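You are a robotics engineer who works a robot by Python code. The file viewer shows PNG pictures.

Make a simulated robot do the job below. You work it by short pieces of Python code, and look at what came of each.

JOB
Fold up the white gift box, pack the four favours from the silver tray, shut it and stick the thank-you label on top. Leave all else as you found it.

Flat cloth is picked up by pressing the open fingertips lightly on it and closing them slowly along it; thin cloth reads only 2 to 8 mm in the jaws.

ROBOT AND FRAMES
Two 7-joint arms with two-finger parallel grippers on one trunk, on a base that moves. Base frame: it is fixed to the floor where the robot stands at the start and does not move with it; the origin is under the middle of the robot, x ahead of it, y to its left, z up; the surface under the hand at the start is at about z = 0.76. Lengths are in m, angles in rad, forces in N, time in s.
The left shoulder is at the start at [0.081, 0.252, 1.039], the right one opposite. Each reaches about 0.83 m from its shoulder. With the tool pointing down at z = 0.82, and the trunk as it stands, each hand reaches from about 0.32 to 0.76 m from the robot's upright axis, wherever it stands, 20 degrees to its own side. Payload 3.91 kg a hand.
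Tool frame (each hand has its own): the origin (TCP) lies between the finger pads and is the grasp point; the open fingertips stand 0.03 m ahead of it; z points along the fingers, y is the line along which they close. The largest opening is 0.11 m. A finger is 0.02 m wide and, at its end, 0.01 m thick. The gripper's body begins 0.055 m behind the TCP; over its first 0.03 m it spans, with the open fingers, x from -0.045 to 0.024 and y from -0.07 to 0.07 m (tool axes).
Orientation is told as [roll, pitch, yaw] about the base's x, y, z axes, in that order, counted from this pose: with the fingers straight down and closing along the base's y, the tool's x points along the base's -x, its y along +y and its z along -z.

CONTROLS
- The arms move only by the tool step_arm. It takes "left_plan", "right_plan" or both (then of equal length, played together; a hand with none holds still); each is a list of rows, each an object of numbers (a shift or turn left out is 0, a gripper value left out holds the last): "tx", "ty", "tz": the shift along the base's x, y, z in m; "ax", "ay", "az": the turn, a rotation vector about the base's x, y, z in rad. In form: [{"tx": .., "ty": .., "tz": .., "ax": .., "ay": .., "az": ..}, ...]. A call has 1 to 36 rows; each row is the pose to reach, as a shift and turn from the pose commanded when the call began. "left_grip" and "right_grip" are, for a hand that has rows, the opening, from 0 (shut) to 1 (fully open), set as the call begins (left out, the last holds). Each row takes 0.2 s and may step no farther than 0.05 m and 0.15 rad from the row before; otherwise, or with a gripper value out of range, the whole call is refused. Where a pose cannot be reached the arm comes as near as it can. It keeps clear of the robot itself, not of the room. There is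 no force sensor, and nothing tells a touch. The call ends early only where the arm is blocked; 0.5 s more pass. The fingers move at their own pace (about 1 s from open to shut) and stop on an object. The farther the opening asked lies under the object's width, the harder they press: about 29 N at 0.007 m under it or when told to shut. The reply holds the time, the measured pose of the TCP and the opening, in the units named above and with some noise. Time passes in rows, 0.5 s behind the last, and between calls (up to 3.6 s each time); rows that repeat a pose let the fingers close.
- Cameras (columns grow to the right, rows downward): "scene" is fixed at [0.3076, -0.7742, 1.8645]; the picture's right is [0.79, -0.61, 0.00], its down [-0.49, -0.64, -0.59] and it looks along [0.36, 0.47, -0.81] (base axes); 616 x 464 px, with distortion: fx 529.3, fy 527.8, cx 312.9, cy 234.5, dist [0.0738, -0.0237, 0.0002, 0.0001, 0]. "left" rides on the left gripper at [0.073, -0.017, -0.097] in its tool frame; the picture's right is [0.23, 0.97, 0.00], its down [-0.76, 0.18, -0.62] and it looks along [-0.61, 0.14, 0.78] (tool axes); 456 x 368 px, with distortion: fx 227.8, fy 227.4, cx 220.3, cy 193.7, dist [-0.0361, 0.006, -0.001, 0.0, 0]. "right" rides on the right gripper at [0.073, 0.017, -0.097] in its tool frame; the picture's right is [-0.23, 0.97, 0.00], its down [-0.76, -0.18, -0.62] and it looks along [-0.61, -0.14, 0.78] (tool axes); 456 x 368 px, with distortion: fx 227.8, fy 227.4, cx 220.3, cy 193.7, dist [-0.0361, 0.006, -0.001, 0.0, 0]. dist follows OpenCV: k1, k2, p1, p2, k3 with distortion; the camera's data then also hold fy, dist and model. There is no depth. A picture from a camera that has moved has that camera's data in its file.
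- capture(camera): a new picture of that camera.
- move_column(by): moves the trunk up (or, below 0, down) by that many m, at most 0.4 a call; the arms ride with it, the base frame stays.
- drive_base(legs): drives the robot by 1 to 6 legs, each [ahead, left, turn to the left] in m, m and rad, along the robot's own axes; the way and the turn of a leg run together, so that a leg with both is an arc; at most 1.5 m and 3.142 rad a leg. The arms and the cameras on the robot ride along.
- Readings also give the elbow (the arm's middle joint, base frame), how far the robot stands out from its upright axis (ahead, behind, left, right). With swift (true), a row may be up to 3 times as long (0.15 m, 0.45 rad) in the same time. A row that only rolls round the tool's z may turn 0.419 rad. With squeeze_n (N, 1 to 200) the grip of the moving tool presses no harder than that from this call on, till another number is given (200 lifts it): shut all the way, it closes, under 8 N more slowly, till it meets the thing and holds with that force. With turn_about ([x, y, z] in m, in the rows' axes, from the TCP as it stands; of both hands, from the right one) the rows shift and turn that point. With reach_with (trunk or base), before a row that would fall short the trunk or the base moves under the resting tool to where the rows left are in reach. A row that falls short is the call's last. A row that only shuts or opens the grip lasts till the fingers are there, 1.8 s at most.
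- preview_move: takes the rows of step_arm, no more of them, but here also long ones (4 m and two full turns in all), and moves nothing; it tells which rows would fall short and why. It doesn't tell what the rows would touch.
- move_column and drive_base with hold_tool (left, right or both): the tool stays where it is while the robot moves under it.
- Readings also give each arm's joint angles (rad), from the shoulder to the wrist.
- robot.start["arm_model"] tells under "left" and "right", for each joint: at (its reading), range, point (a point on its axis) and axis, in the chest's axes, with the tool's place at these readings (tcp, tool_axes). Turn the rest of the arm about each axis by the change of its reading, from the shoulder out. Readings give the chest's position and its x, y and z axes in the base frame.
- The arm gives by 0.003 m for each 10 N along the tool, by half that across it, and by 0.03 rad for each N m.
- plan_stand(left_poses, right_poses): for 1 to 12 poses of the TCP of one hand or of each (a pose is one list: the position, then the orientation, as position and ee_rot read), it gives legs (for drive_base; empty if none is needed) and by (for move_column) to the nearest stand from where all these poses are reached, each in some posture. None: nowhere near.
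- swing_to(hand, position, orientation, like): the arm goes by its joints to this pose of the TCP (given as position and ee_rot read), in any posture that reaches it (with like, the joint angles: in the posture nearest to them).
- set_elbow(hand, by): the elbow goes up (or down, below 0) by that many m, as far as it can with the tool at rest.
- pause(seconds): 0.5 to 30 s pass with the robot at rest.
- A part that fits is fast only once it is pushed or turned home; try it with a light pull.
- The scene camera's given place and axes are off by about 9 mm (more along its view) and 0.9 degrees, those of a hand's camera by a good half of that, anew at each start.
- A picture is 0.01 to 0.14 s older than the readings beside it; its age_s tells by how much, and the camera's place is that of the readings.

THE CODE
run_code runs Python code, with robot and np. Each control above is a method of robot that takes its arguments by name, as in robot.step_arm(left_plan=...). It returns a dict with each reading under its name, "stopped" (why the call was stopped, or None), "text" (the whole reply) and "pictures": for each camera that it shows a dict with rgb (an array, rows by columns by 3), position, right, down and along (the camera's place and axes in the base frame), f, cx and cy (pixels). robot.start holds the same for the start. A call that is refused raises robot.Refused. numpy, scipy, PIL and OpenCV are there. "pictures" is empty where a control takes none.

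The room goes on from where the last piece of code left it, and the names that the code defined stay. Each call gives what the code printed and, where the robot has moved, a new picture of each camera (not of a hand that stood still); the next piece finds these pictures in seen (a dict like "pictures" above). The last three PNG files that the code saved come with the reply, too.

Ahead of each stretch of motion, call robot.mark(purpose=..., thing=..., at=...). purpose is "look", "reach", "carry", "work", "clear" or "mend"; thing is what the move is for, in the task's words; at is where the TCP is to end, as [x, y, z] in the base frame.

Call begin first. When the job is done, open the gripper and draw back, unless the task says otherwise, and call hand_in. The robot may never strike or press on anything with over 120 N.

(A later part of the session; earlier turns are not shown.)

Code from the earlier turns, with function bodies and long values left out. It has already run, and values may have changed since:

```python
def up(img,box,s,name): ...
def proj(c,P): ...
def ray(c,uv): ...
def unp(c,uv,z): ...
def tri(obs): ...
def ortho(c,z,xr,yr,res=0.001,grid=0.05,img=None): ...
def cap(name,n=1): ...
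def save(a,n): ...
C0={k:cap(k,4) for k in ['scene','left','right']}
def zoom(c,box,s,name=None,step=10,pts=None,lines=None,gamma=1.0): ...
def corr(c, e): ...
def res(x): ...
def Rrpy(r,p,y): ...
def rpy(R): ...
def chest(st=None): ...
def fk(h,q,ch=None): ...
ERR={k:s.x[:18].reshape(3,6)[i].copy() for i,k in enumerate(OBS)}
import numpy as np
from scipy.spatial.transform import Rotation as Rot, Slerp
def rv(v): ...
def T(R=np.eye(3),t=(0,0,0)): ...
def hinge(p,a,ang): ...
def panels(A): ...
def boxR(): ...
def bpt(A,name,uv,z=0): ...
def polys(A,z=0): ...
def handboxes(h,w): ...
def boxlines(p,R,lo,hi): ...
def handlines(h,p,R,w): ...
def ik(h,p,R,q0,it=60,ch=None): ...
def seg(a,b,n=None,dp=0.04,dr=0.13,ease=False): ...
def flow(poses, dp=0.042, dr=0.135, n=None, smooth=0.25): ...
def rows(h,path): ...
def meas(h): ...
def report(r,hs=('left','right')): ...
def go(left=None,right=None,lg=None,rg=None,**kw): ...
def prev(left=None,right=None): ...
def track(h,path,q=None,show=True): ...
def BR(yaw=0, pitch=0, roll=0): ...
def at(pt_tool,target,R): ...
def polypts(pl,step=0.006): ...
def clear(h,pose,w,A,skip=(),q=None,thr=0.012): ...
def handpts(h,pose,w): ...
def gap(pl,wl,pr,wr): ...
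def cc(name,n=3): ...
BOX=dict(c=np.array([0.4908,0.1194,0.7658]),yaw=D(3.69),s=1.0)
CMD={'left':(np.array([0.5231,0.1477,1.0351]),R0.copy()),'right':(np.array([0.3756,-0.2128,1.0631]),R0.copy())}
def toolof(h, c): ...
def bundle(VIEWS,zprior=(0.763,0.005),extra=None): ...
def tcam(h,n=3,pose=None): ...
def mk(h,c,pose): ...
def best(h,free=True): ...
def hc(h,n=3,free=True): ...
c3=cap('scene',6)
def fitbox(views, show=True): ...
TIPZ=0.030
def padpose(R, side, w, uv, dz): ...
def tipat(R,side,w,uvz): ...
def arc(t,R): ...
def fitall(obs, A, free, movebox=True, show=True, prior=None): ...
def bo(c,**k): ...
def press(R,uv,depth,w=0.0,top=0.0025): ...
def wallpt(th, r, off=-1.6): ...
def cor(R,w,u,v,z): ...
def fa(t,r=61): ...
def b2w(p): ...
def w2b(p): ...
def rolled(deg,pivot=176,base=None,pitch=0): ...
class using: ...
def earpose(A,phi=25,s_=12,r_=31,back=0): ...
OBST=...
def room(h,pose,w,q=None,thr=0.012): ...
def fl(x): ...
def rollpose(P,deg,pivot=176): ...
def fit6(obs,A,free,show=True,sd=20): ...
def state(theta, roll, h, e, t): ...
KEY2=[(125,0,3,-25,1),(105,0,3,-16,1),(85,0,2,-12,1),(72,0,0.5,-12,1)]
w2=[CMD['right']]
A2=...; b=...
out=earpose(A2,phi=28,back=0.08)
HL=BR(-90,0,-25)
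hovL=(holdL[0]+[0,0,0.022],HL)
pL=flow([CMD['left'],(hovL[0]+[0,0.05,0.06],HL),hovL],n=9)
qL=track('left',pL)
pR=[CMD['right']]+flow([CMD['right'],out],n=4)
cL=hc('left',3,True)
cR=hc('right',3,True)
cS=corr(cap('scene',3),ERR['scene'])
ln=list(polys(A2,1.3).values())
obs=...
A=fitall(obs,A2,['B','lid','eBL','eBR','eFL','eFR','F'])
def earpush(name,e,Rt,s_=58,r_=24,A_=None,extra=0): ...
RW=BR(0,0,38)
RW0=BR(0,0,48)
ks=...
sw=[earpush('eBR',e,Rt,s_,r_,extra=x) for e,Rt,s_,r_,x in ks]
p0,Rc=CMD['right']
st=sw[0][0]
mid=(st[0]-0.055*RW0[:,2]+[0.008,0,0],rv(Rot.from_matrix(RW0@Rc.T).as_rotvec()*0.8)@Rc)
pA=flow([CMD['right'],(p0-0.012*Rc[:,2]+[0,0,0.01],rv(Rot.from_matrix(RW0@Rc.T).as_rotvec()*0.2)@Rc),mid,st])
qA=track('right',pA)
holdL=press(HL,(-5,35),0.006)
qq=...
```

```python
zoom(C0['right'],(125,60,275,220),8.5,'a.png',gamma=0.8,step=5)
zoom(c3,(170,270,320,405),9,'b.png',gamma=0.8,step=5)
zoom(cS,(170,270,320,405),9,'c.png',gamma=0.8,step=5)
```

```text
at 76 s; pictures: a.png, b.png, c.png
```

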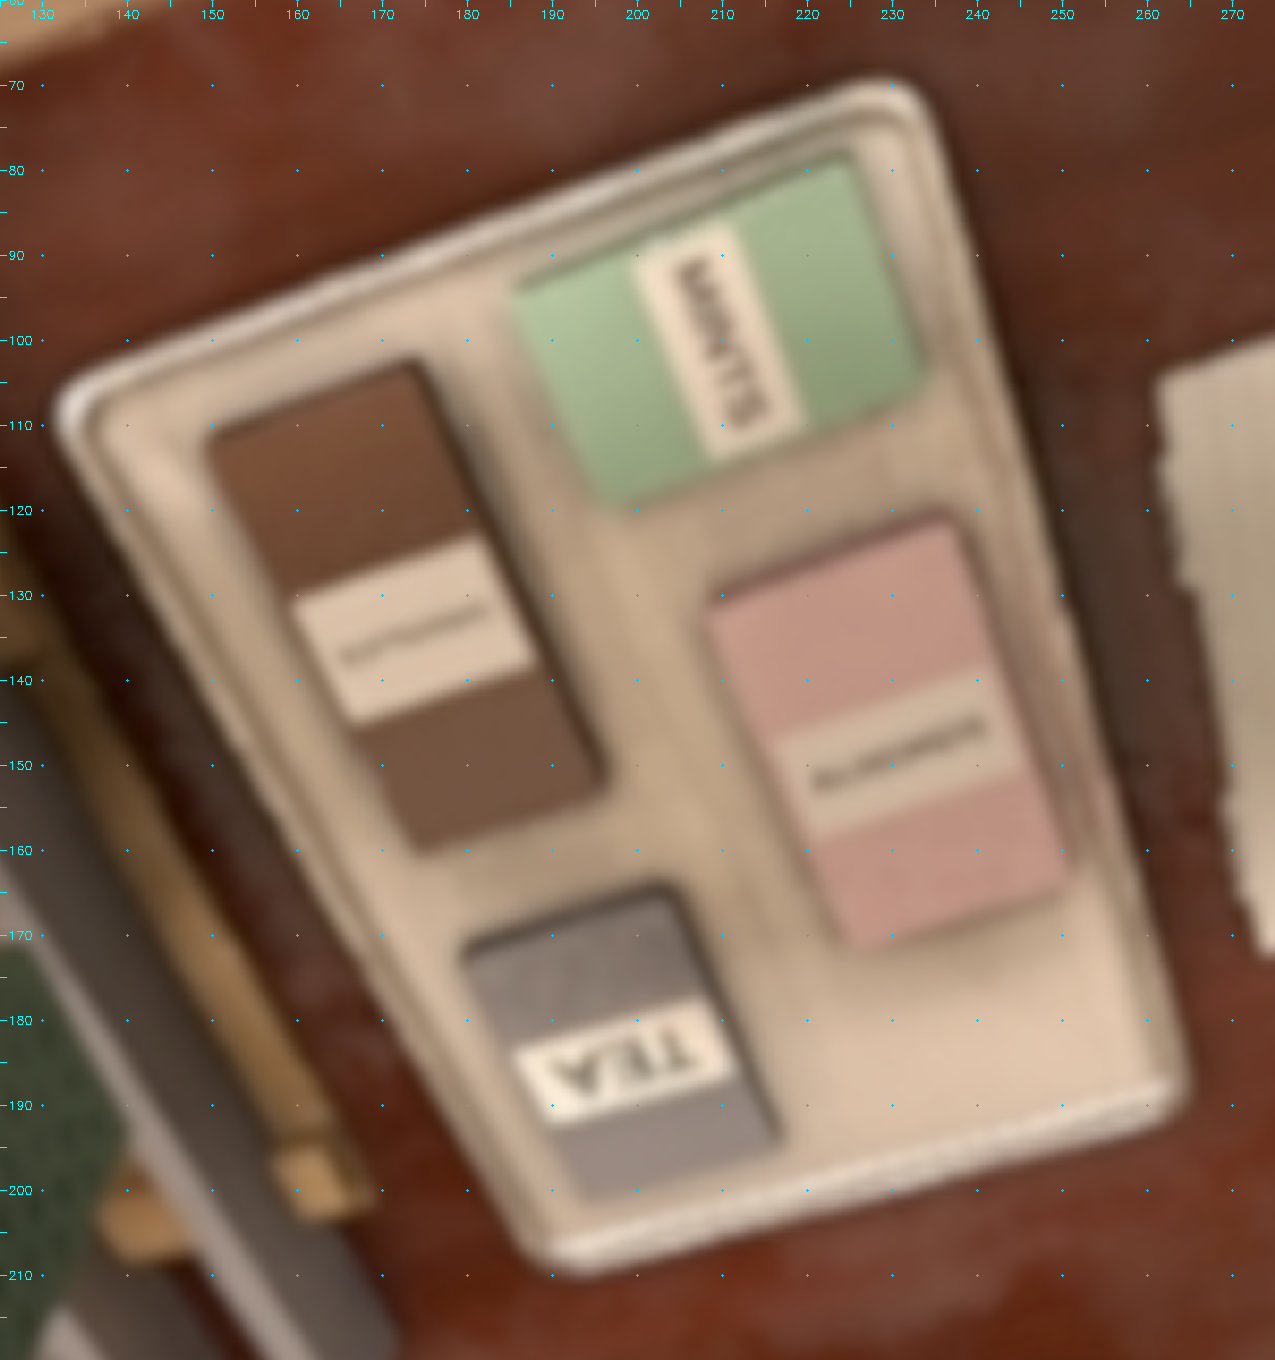

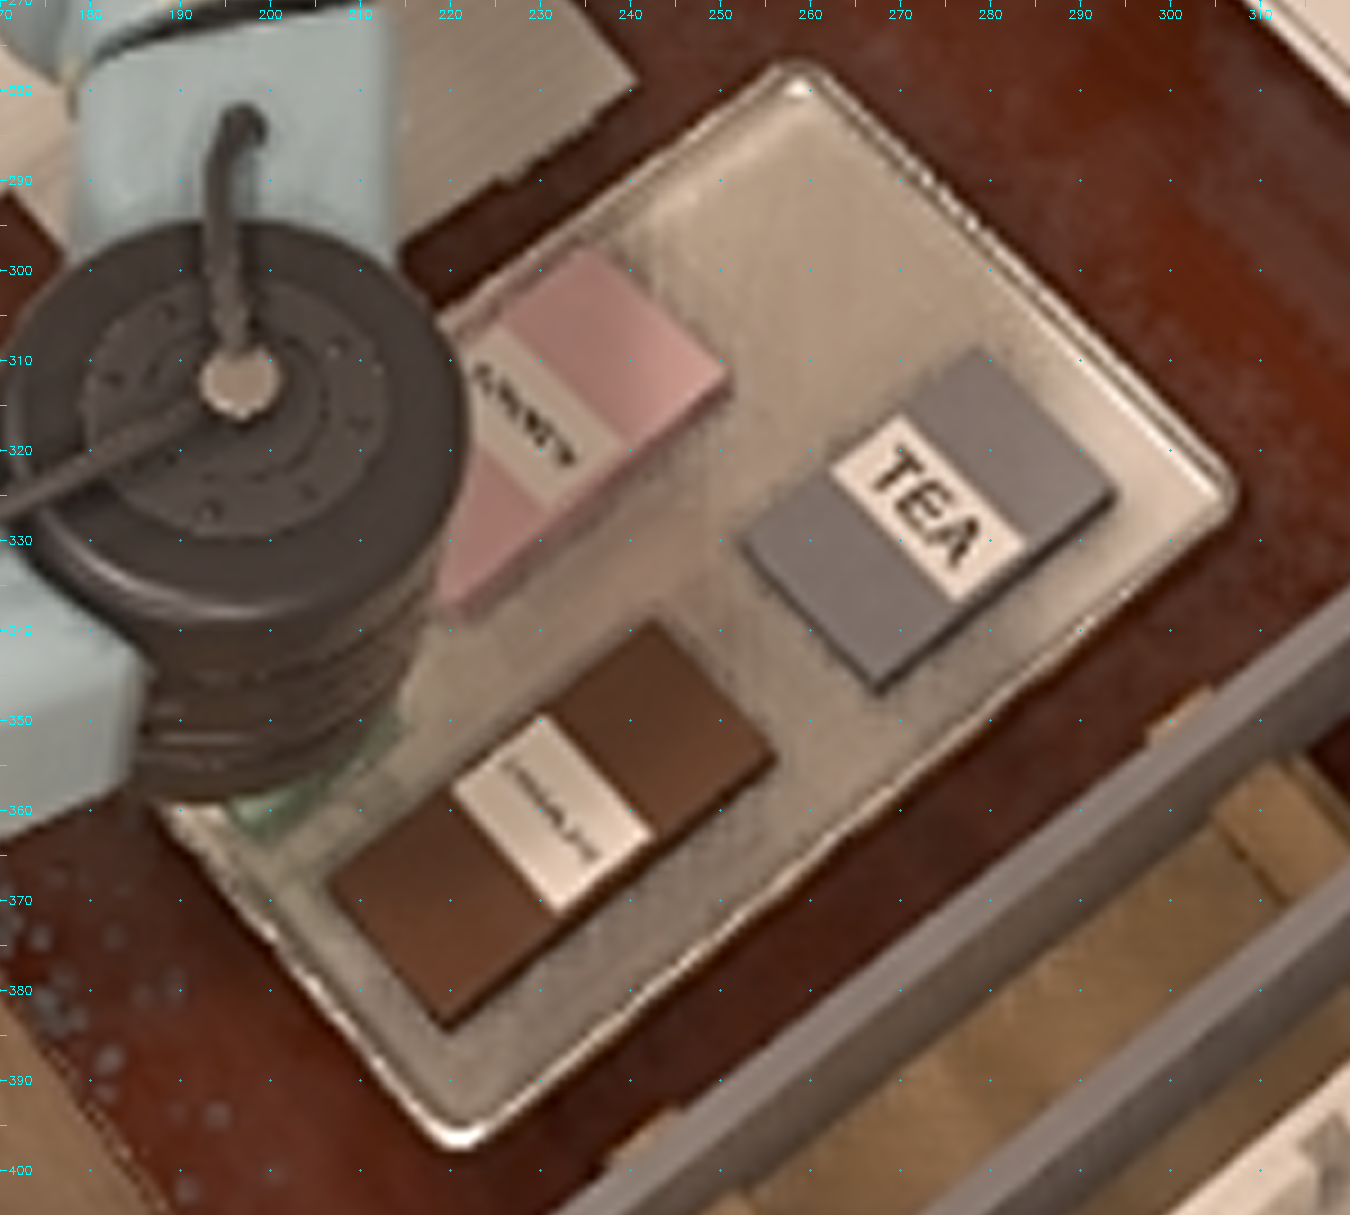

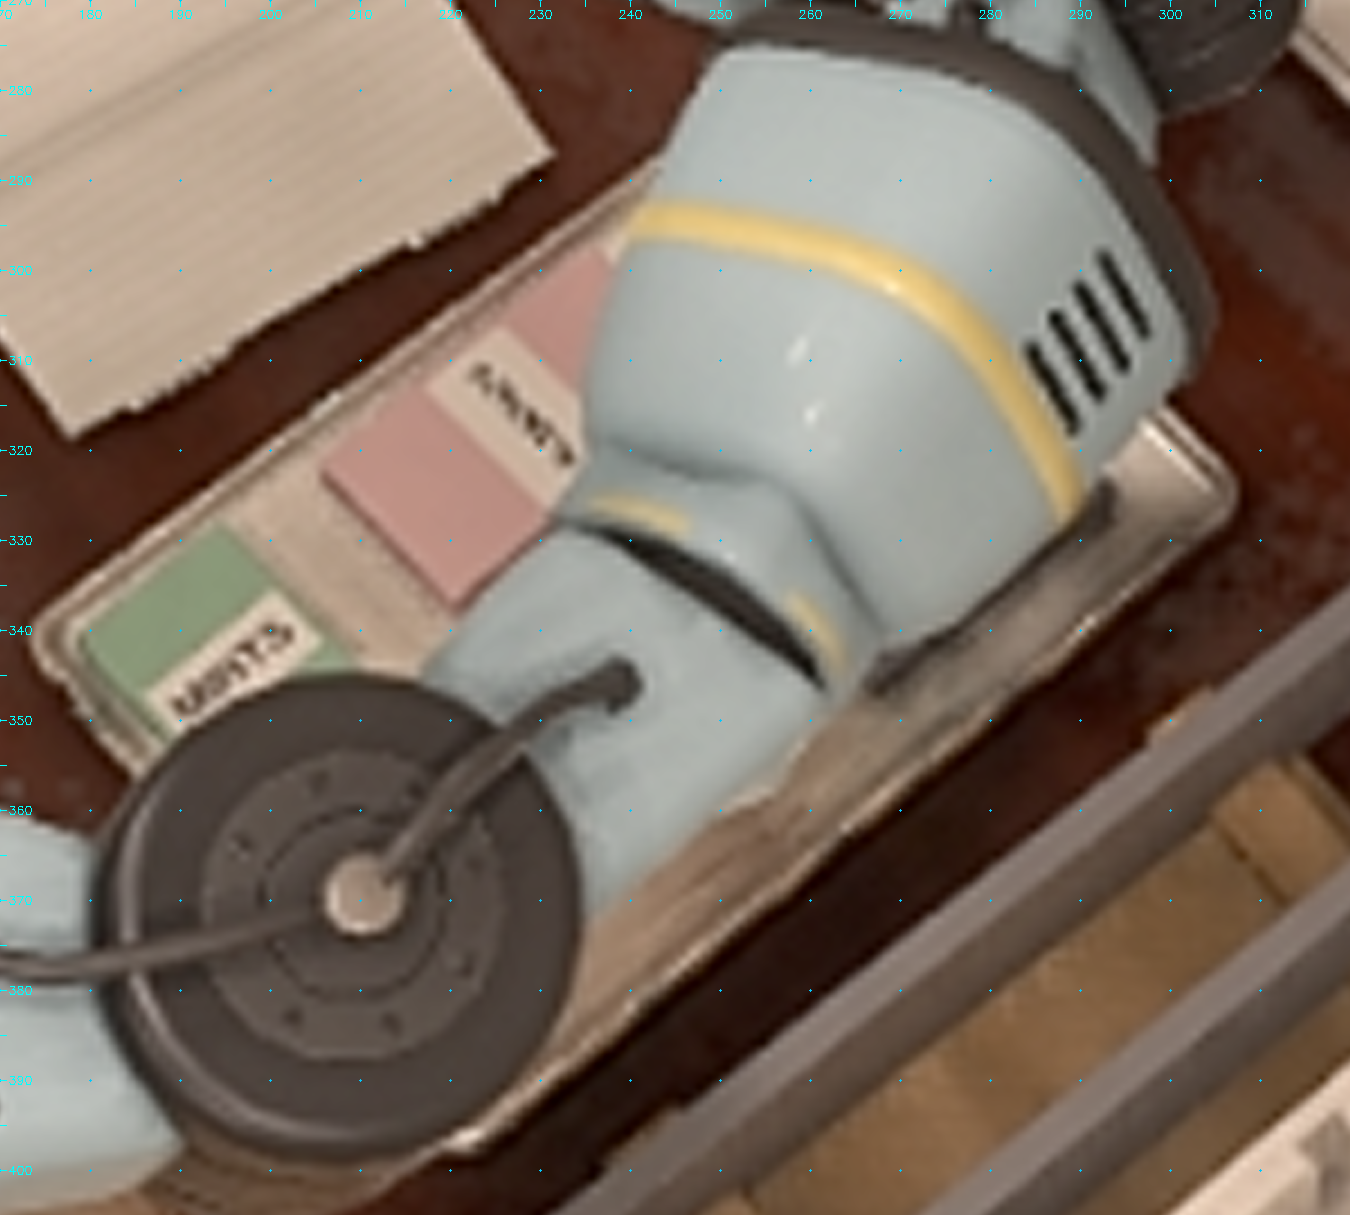

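```python
cr0=corr(C0['right'],ERR['right']); cs0=corr(C0['scene'],ERR['scene'])
FP={'almonds':[((235.5,297),(251,164)),((250.7,311.5),(225,172)),((220.7,336.7),(208,131.3)),((205.5,321.5),(236.7,121.7))],
 'tea':[((278.7,308.5),(216.5,194.5)),((293,324),(193.7,201.7)),((267.3,345.5),(179.5,173.5)),((252.3,329.7),(203.5,166))],
 'choc':[((242.5,338.5),(195.3,153)),((256,353),(174,161)),((219.3,383),(149.3,112)),((206.3,368),(173.3,103))],
 'mints':[((194.7,328),(234,105)),((213.5,348.5),(196.7,120.7)),((197.5,360.5),(185,94.5)),((179.5,340.5),(224.7,78.3))],
 'tray':[((258.7,277.5),(263.5,189.5)),((306.5,324.5),(190,208.5)),((221,397),(132.5,107.5)),((174,341),(232,70.5))]}
FAV={}
for n,v in FP.items():
    P=np.array([tri([(cs0,a),(cr0,b)])[0] for a,b in v]); d=[np.linalg.norm(P[i]-P[(i+1)%4]) for i in range(4)]
    e=(P[0]-P[3]+P[1]-P[2]); FAV[n]=dict(c=P.mean(0),yaw=np.arctan2(e[1],e[0]),P=P)
    print(n,np.round(P.mean(0),4),'z',np.round(P[:,2],3),'sides',np.round(d,4),'yaw',round(np.degrees(FAV[n]['yaw']),1))
print(FAV['tray']['P'])
```

```text
almonds [ 0.4975 -0.2161  0.776 ] z [0.779 0.777 0.773 0.775] sides [0.0534 0.0885 0.0531 0.0882] yaw 7.8
tea [ 0.5656 -0.2973  0.7733] z [0.772 0.776 0.773 0.773] sides [0.0535 0.0756 0.0523 0.0783] yaw 6.0
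choc [ 0.4482 -0.3097  0.773 ] z [0.775 0.774 0.771 0.772] sides [0.0462 0.0989 0.0453 0.0976] yaw 5.7
mints [ 0.4057 -0.2318  0.7744] z [0.774 0.774 0.776 0.773] sides [0.0686 0.0443 0.0674 0.0427] yaw 7.8
tray [ 0.5013 -0.2635  0.7663] z [0.769 0.768 0.767 0.762] sides [0.1717 0.243  0.1759 0.2419] yaw 5.9
[[ 0.61260223 -0.16575434  0.768717  ]
 [ 0.63115345 -0.33647526  0.76787862]
 [ 0.3896994  -0.36342731  0.76688917]
 [ 0.37191841 -0.18853069  0.76152272]]
at 76 s; pictures: none, as the robot has not moved
```

```python
OBST['tray']=((0.37,-0.375,0.76),(0.64,-0.162,0.779)); OBST['rails']=((0.35,-0.47,0.76),(0.67,-0.385,0.818))
ks[0]=(-11,BR(0,0,45),60,42,0.020); ks[1]=(10,BR(0,0,45),58,34,0.002)
sw=[earpush('eBR',e,Rt,s_,r_,extra=x) for e,Rt,s_,r_,x in ks]; st=sw[0][0]; RW0=st[1]
mid=(st[0]-0.04*RW0[:,2]+[0.006,0,0],rv(Rot.from_matrix(RW0@Rc.T).as_rotvec()*0.8)@Rc)
pA=flow([CMD['right'],(p0-0.008*Rc[:,2]+[0.004,0,0.008],rv(Rot.from_matrix(RW0@Rc.T).as_rotvec()*0.2)@Rc),mid,st]); qA=track('right',pA)
for i,(P,k) in enumerate(zip(pA,qA)):
    o=fl(clear('right',P,0.0 if i>1 else 0.03,A,q=k,thr=0.006))+room('right',P,0,k)
    if o: print(i,o)
pS=flow([x[0] for x in sw],n=11,smooth=0.08)
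pL=flow([CMD['left'],holdL],n=4)
txt=robot.preview_move(right_plan=rows('right',pA+pS))['text']; print(txt,len(pA))
if 'every row' in txt:
    robot.mark(purpose='reach',thing='white gift box (hold the base, right back ear)',at=[float(x) for x in st[0]])
    r=go(pL,pA,rg=0.0)
    robot.mark(purpose='work',thing='white gift box (right back ear)',at=[float(x) for x in pS[-1][0]])
    r=go(None,pS)
    cL=hc('left',2,False); cR=hc('right',2,False); cS=corr(cap('scene',3),ERR['scene'])
    ln=list(polys(sw[-1][1],1.3).values())
    zoom(cR,(0,0,456,260),3,'a.png',lines=ln); zoom(cL,(0,0,456,260),3,'b.png',lines=ln)
```

```text
right ik worst 0.0 q [ 1.74  0.5  -1.18  1.35 -1.38  1.12 -2.47] elbow [ 0.364 -0.386  0.923]
14 [('dR', 'body', 2.7)]
every row is in reach 15
left t 79.6 pos [0.4664 0.162  0.7937] err mm [-0.9 -0.8  5.3] rot err deg [-0.4  0.  -0.1] w 0.0001 q [1.871, 0.927, -1.449, 2.011, 1.595, -1.159, -0.546]
right t 79.6 pos [ 0.6072 -0.0594  0.8031] err mm [-0.2 -0.1  0.3] rot err deg [-0.1  0.1  0. ] w 0.0001 q [1.751, 0.499, -1.208, 1.344, -1.36, 1.107, -2.478]
["left joints allow a turn about the tool's z of: [2.443, -3.491]", "right joints allow a turn about the tool's z of: [6.283, -0.524]"]
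left t 82.2 pos [0.4664 0.162  0.7937] err mm [-0.9 -0.8  5.3] rot err deg [-0.4 -0.1 -0.2] w 0.0001 q [1.869, 0.927, -1.449, 2.011, 1.595, -1.159, -0.548]
right t 82.2 pos [0.5309 0.0521 0.8202] err mm [ 0.7  0.4 -0.3] rot err deg [ 0.1  0.2 -0.1] w 0.0001 q [1.883, 0.346, -1.407, 1.7, -1.873, 1.091, -1.738]
["right joints allow a turn about the tool's z of: [5.411, -1.222]"]
at 82 s; pictures: scene, right, left, a.png, b.png
```

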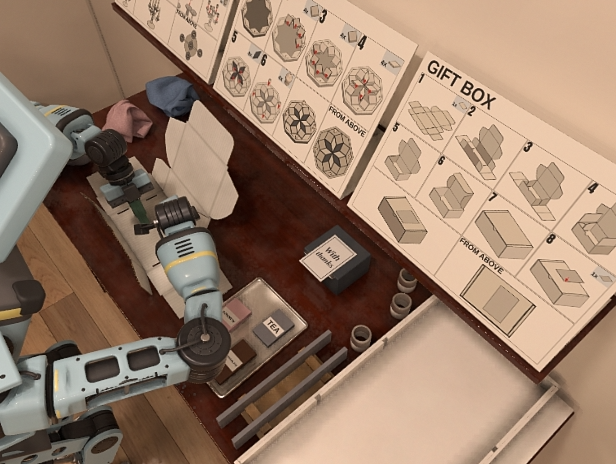

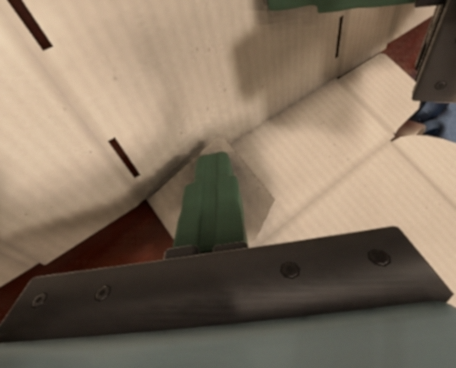

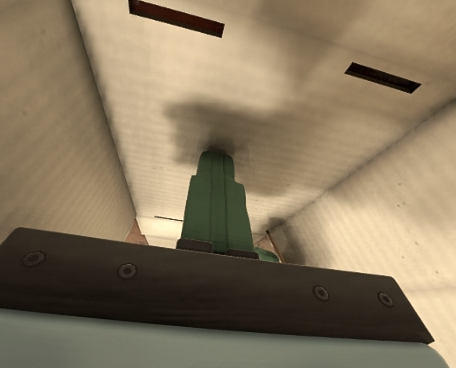

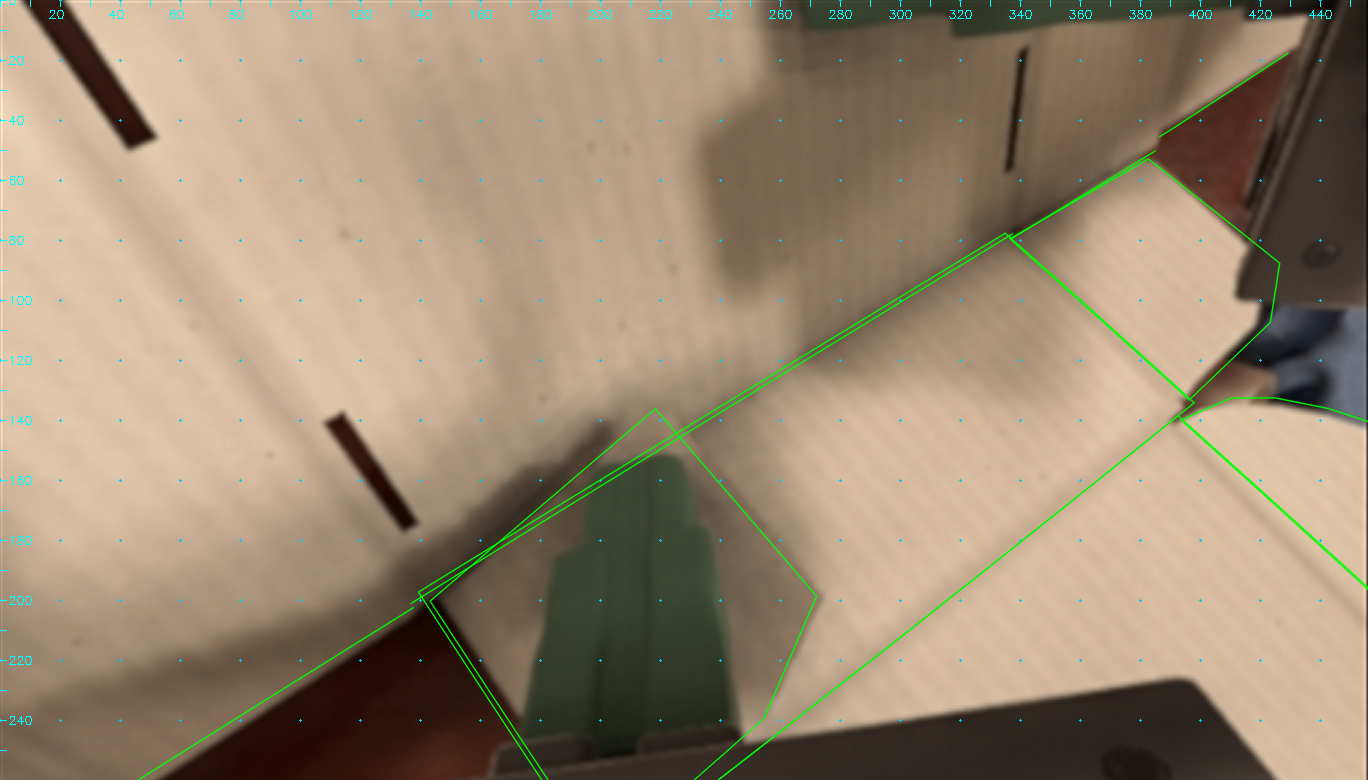

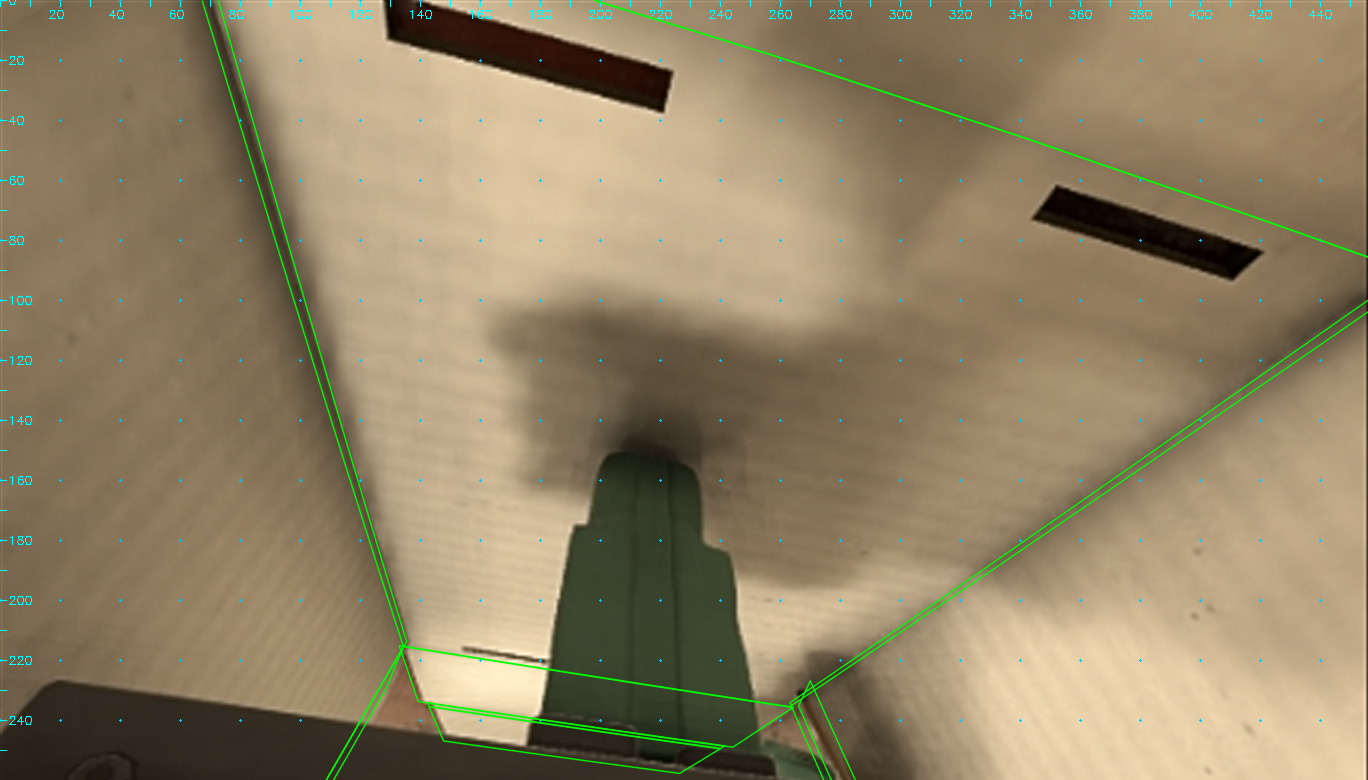

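```python
P,a=earpush('eBR',167,BR(0,-10,32),60,22)
robot.mark(purpose='work',thing='white gift box (right back ear)',at=[float(x) for x in P[0]])
r=go(None,flow([CMD['right'],P],n=2))
cR2=hc('right',2,False); cS2=corr(cap('scene',3),ERR['scene'])
zoom(cR2,(0,0,456,260),3,'a.png',lines=list(polys(a,1.3).values()))
ln=[polys(a,0)[k] for k in ('lid','tuck','dL','dR')]
save(np.hstack([zoom(cS,(140,80,270,240),5,lines=ln),zoom(cS2,(140,80,270,240),5,lines=ln)]),'b.png')
```

```text
left t 83.0 pos [0.4664 0.162  0.7937] err mm [-0.9 -0.8  5.3] rot err deg [-0.4 -0.1 -0.2] w 0.0001 q [1.869, 0.927, -1.449, 2.011, 1.595, -1.159, -0.548]
right t 83.0 pos [0.5388 0.0586 0.8164] err mm [ 0.4  0.5 -0.1] rot err deg [ 0.1  0.3 -0. ] w 0.0001 q [1.88, 0.319, -1.408, 1.651, -1.868, 1.082, -1.761]
["right joints allow a turn about the tool's z of: [5.411, -1.222]"]
at 83 s; pictures: scene, right, a.png, b.png
```

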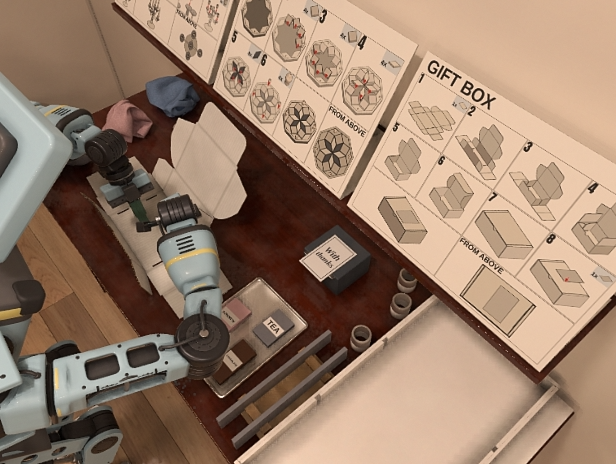

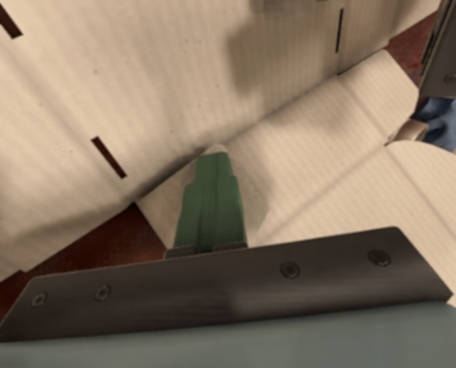

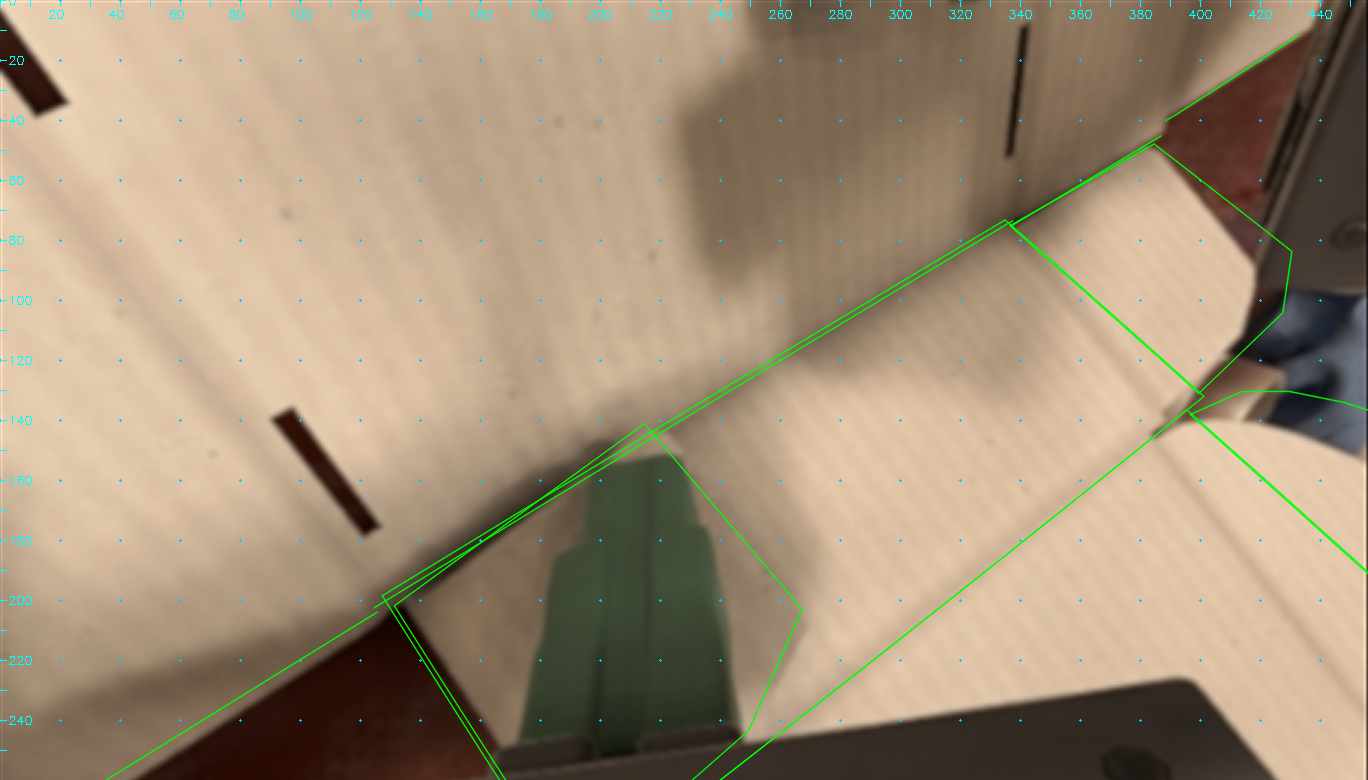

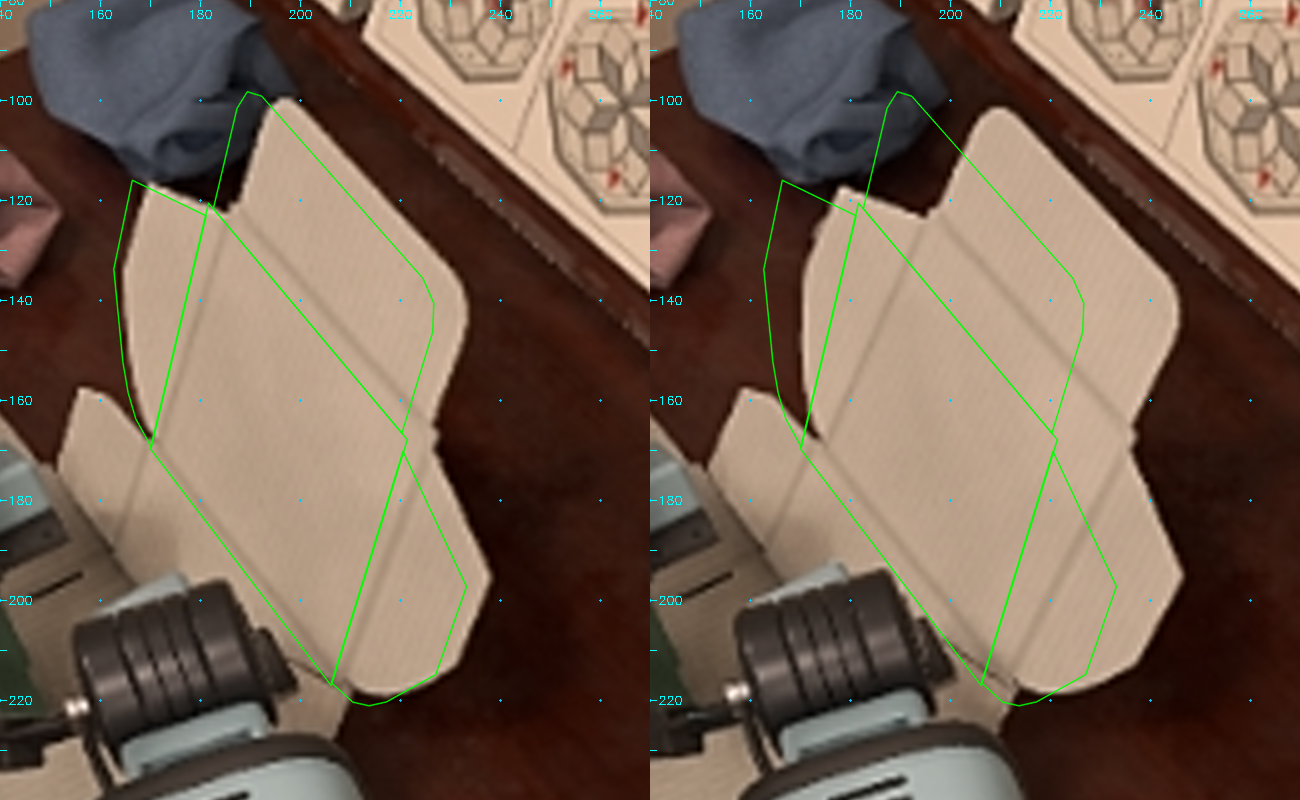

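```python
A['eBR']=80
kf=[(-13,RW,58,34,0.012),(10,RW,58,30,0.0),(35,RW,58,26,0),(60,RW,58,22,0),(85,RW,58,20,0),(110,RW,58,20,0),(135,BR(0,4,36),58,20,0),(162,BR(0,8,34),60,20,0)]
sf=[earpush('eFR',e,Rt,s_,r_,extra=x) for e,Rt,s_,r_,x in kf]
def tp(R,uvz): return at((0,0,TIPZ),b2w(uvz),R)
pB=flow([CMD['right'],sw[6][0],sw[5][0],sw[4][0],tp(RW,(20,-150,45)),tp(RW,(-50,-198,42)),tp(RW,(-118,-200,38)),sf[0][0]],smooth=0.12); qB=track('right',pB); print(len(pB))
for i,(P,k) in enumerate(zip(pB,qB)):
    o=fl(clear('right',P,0.0,A,q=k,thr=0.006,skip=('eBR',)))+room('right',P,0,k)
    if o: print(i,o)
qq=qB[-1]
for (P,a),k in zip(sf,kf):
    qq,er=ik('right',*P,qq); print(k[0],np.round(w2b(P[0]+P[1]@[0,0,TIPZ])),round(er,4),gap(holdL,0,P,0),fl(clear('right',P,0,a,q=qq,thr=0.006)),room('right',P,0,qq,thr=0.008))
pF=flow([x[0] for x in sf],n=11,smooth=0.08)
print(robot.preview_move(right_plan=rows('right',pB+pF))['text'])
```

```text
right ik worst 0.0 q [ 1.69  0.8  -1.37  2.37 -1.87  1.04 -1.61] elbow [ 0.308 -0.471  0.929]
10
8 [('eFR', 'f+', 1.9), ('eFR', 'f-', 5.9), ('eFR', 'g+', 1.6)]
9 [('eFR', 'f+', 4.9), ('eFR', 'f-', 4.6), ('eFR', 'g+', 1.5), ('eFR', 'g-', 2.9)]
-13 [-118. -156.   24.] 0.0 179.1 [('eFR', 'f+', 4.6), ('eFR', 'f-', 4.3), ('eFR', 'g+', 1.2), ('eFR', 'g-', 2.6)] []
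10 [ -86. -164.   29.] 0.0 185.5 [('eFR', 'f+', 0.0), ('eFR', 'f-', 1.4), ('eFR', 'g+', 0.0), ('eFR', 'g-', 4.4)] []
35 [ -61. -160.   31.] 0.0 176.2 [('eFR', 'f+', 0.7), ('eFR', 'g+', 0.6)] []
60 [ -39. -144.   32.] 0.0 158.9 [('eFR', 'f+', 0.4), ('eFR', 'g+', 5.1)] []
85 [ -26. -119.   34.] 0.0 134.1 [('eFR', 'f+', 0.5)] []
110 [-25. -94.  34.] 0.0 110.9 [('eFR', 'f+', 0.3)] []
135 [-34. -71.  32.] 0.0 87.5 [('eFR', 'f+', 0.9), ('eFR', 'f-', 5.0)] []
162 [-54. -51.  26.] 0.0 67.8 [('eFR', 'f+', 0.9), ('eFR', 'f-', 1.8)] []
every row is in reach
at 83 s; pictures: scene
```

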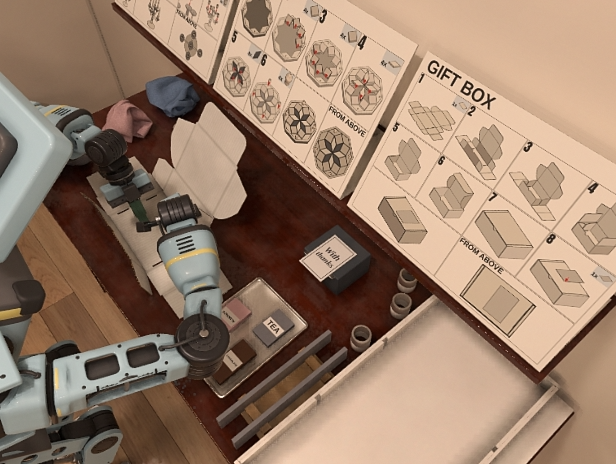

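```python
sf[0]=earpush('eFR',-13,RW,60,36,extra=0.022)
pB=flow([CMD['right'],sw[6][0],sw[5][0],sw[4][0],tp(RW,(18,-150,45)),tp(RW,(-50,-202,42)),tp(RW,(-126,-202,38)),sf[0][0]],smooth=0.12,n=13)
for i,P in enumerate(pB):
    o=fl(clear('right',P,0.0,A,thr=0.006,skip=('eBR',)))
    if o: print(i,o)
robot.mark(purpose='reach',thing='white gift box (front right ear)',at=[float(x) for x in pB[-1][0]])
r=go(None,pB)
cR=hc('right',2,True); cS=corr(cap('scene',3),ERR['scene'])
pF=flow([x[0] for x in sf],n=11,smooth=0.08)
robot.mark(purpose='work',thing='white gift box (front right ear)',at=[float(x) for x in pF[-1][0]])
r=go(None,pF)
cR2=hc('right',2,False); cS2=corr(cap('scene',3),ERR['scene'])
zoom(cR,(0,0,456,260),3,'a.png',lines=list(polys(A,1.3).values())); zoom(cR2,(0,0,456,260),3,'b.png',lines=list(polys(sf[-1][1],1.3).values()))
zoom(cS,(40,90,320,340),5,'c.png',lines=list(polys(A,0).values()))
```

```text
left t 86.0 pos [0.4664 0.162  0.7937] err mm [-0.9 -0.8  5.3] rot err deg [-0.4 -0.1 -0.2] w 0.0001 q [1.871, 0.927, -1.447, 2.012, 1.595, -1.161, -0.546]
right t 86.0 pos [ 0.3453 -0.0498  0.8081] err mm [-0.5 -0.4 -1.3] rot err deg [0.2 0.2 0.1] w 0.0001 q [1.672, 0.803, -1.367, 2.398, -1.897, 1.044, -1.588]
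["right joints allow a turn about the tool's z of: [5.061, -2.793]"]
left t 88.5 pos [0.4665 0.162  0.7937] err mm [-0.8 -0.8  5.3] rot err deg [-0.4 -0.1 -0.2] w 0.0001 q [1.869, 0.927, -1.449, 2.011, 1.595, -1.159, -0.548]
right t 88.5 pos [0.4281 0.0568 0.8129] err mm [ 1.1 -0.1 -0.2] rot err deg [-0.  -0.3 -0.3] w 0.0001 q [1.794, 0.379, -1.374, 1.871, -1.662, 1.154, -1.754]
["right joints allow a turn about the tool's z of: [4.712, -1.222]"]
at 89 s; pictures: scene, right, a.png, b.png, c.png
```

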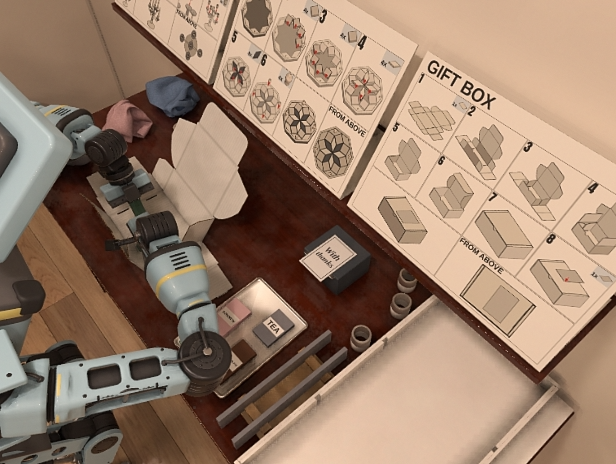

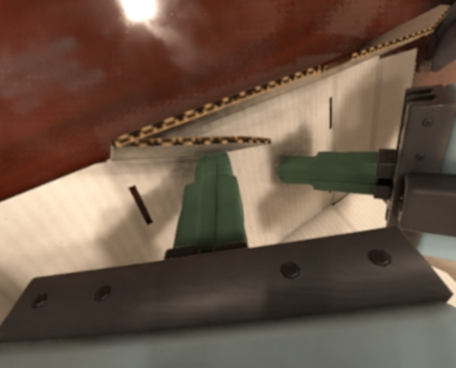

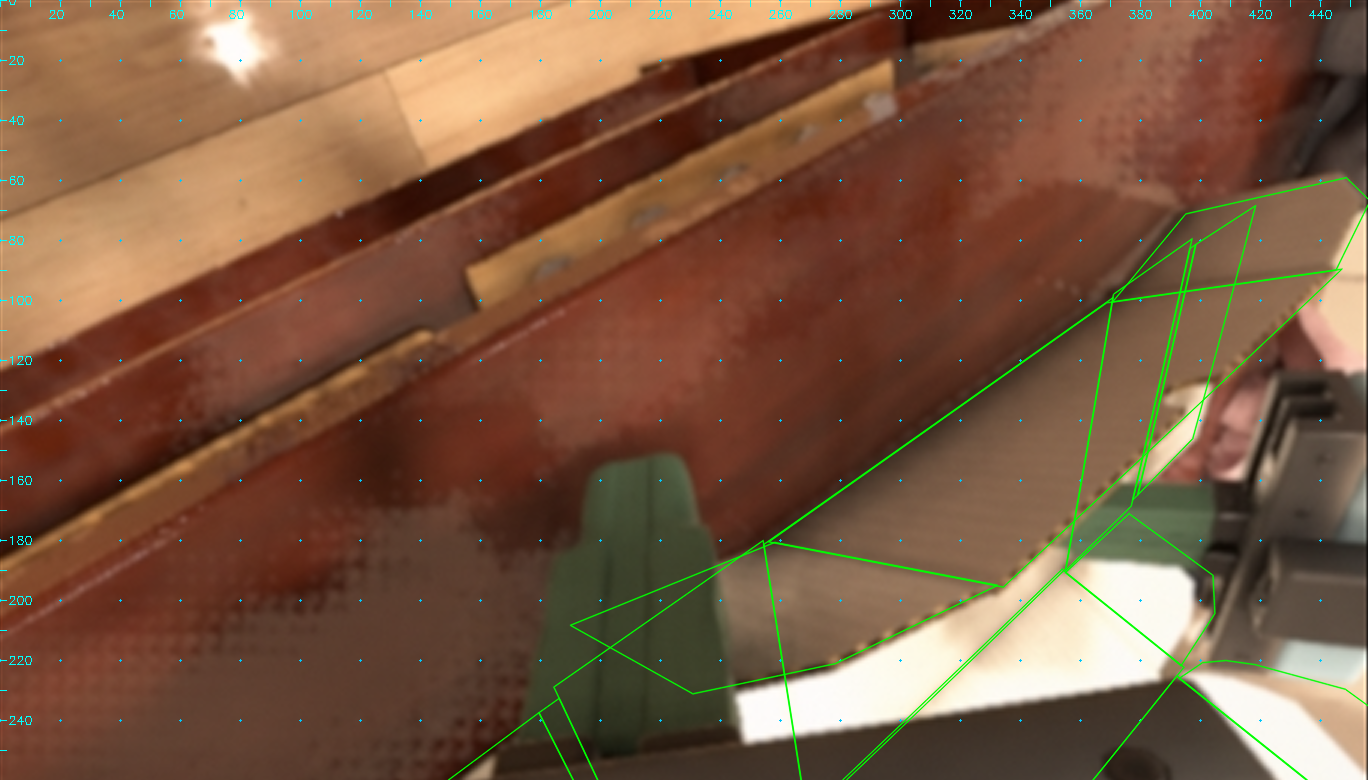

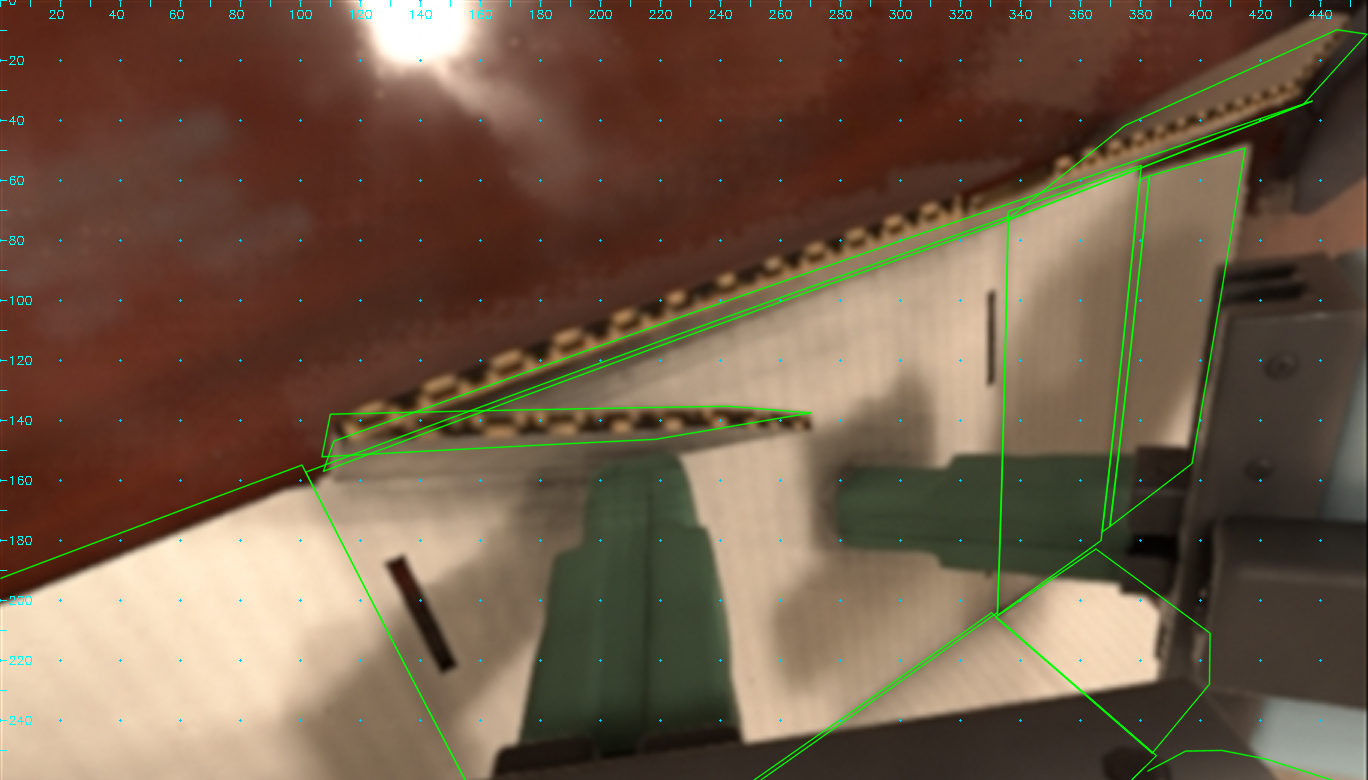

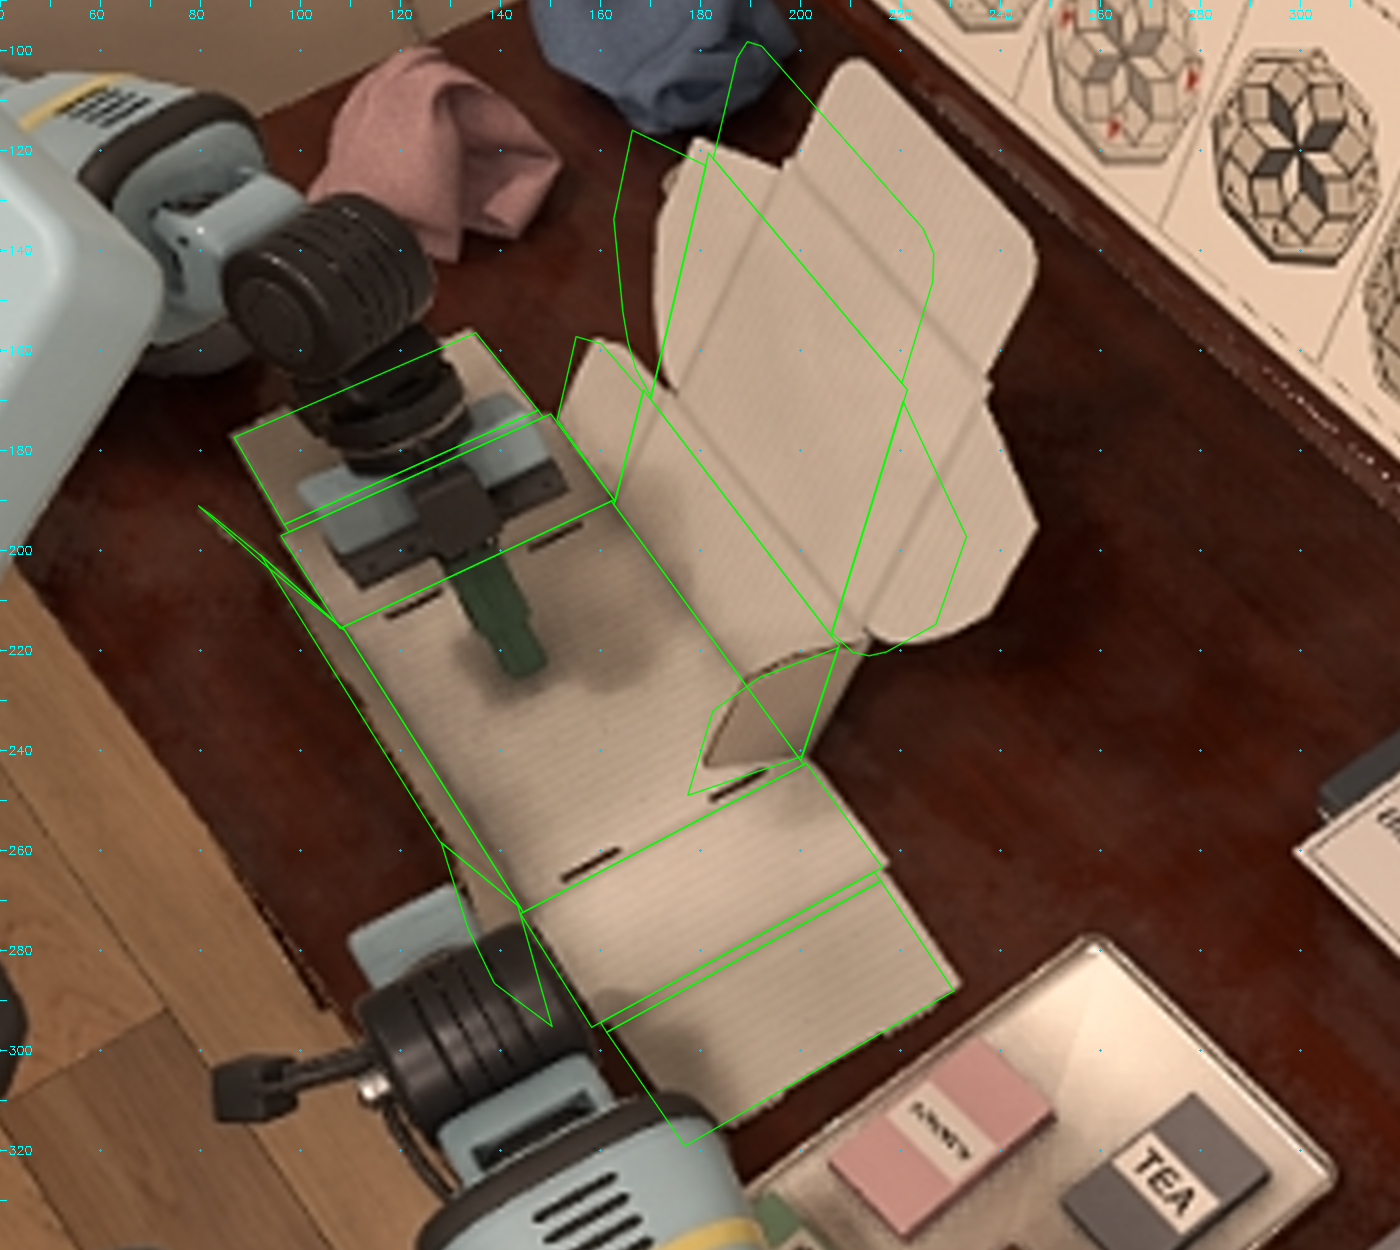

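```python
pB=flow([CMD['right'],sf[6][0],sf[5][0],sf[4][0],tp(RW,(-30,-140,42)),tp(BR(-20,0,30),(-15,-145,115))],smooth=0.12,n=10)
robot.mark(purpose='clear',thing='white gift box (front right ear)',at=[float(x) for x in pB[-1][0]])
r=go(None,pB)
cR=hc('right',3,True); cL=hc('left',2,False); cS=corr(cap('scene',4),ERR['scene'])
A.update(B=55,eFR=85,eBR=85)
ln=list(polys(A,0).values())
zoom(cR,(0,0,456,260),3,'a.png',lines=ln); zoom(cS,(60,90,280,320),6,'c.png'); zoom(cR,(100,0,400,240),4.5,'b.png')
```

```text
left t 90.8 pos [0.4665 0.162  0.7937] err mm [-0.8 -0.8  5.3] rot err deg [-0.4 -0.1 -0.2] w 0.0001 q [1.869, 0.927, -1.449, 2.011, 1.595, -1.159, -0.546]
right t 90.8 pos [ 0.4606 -0.0371  0.9039] err mm [0.6 0.3 0.1] rot err deg [ 0.1 -0.1  0.1] w 0.0001 q [1.962, 0.604, -1.25, 1.997, -1.536, 1.311, -1.415]
["right joints allow a turn about the tool's z of: [4.363, -1.571]"]
at 91 s; pictures: scene, right, a.png, c.png, b.png
```

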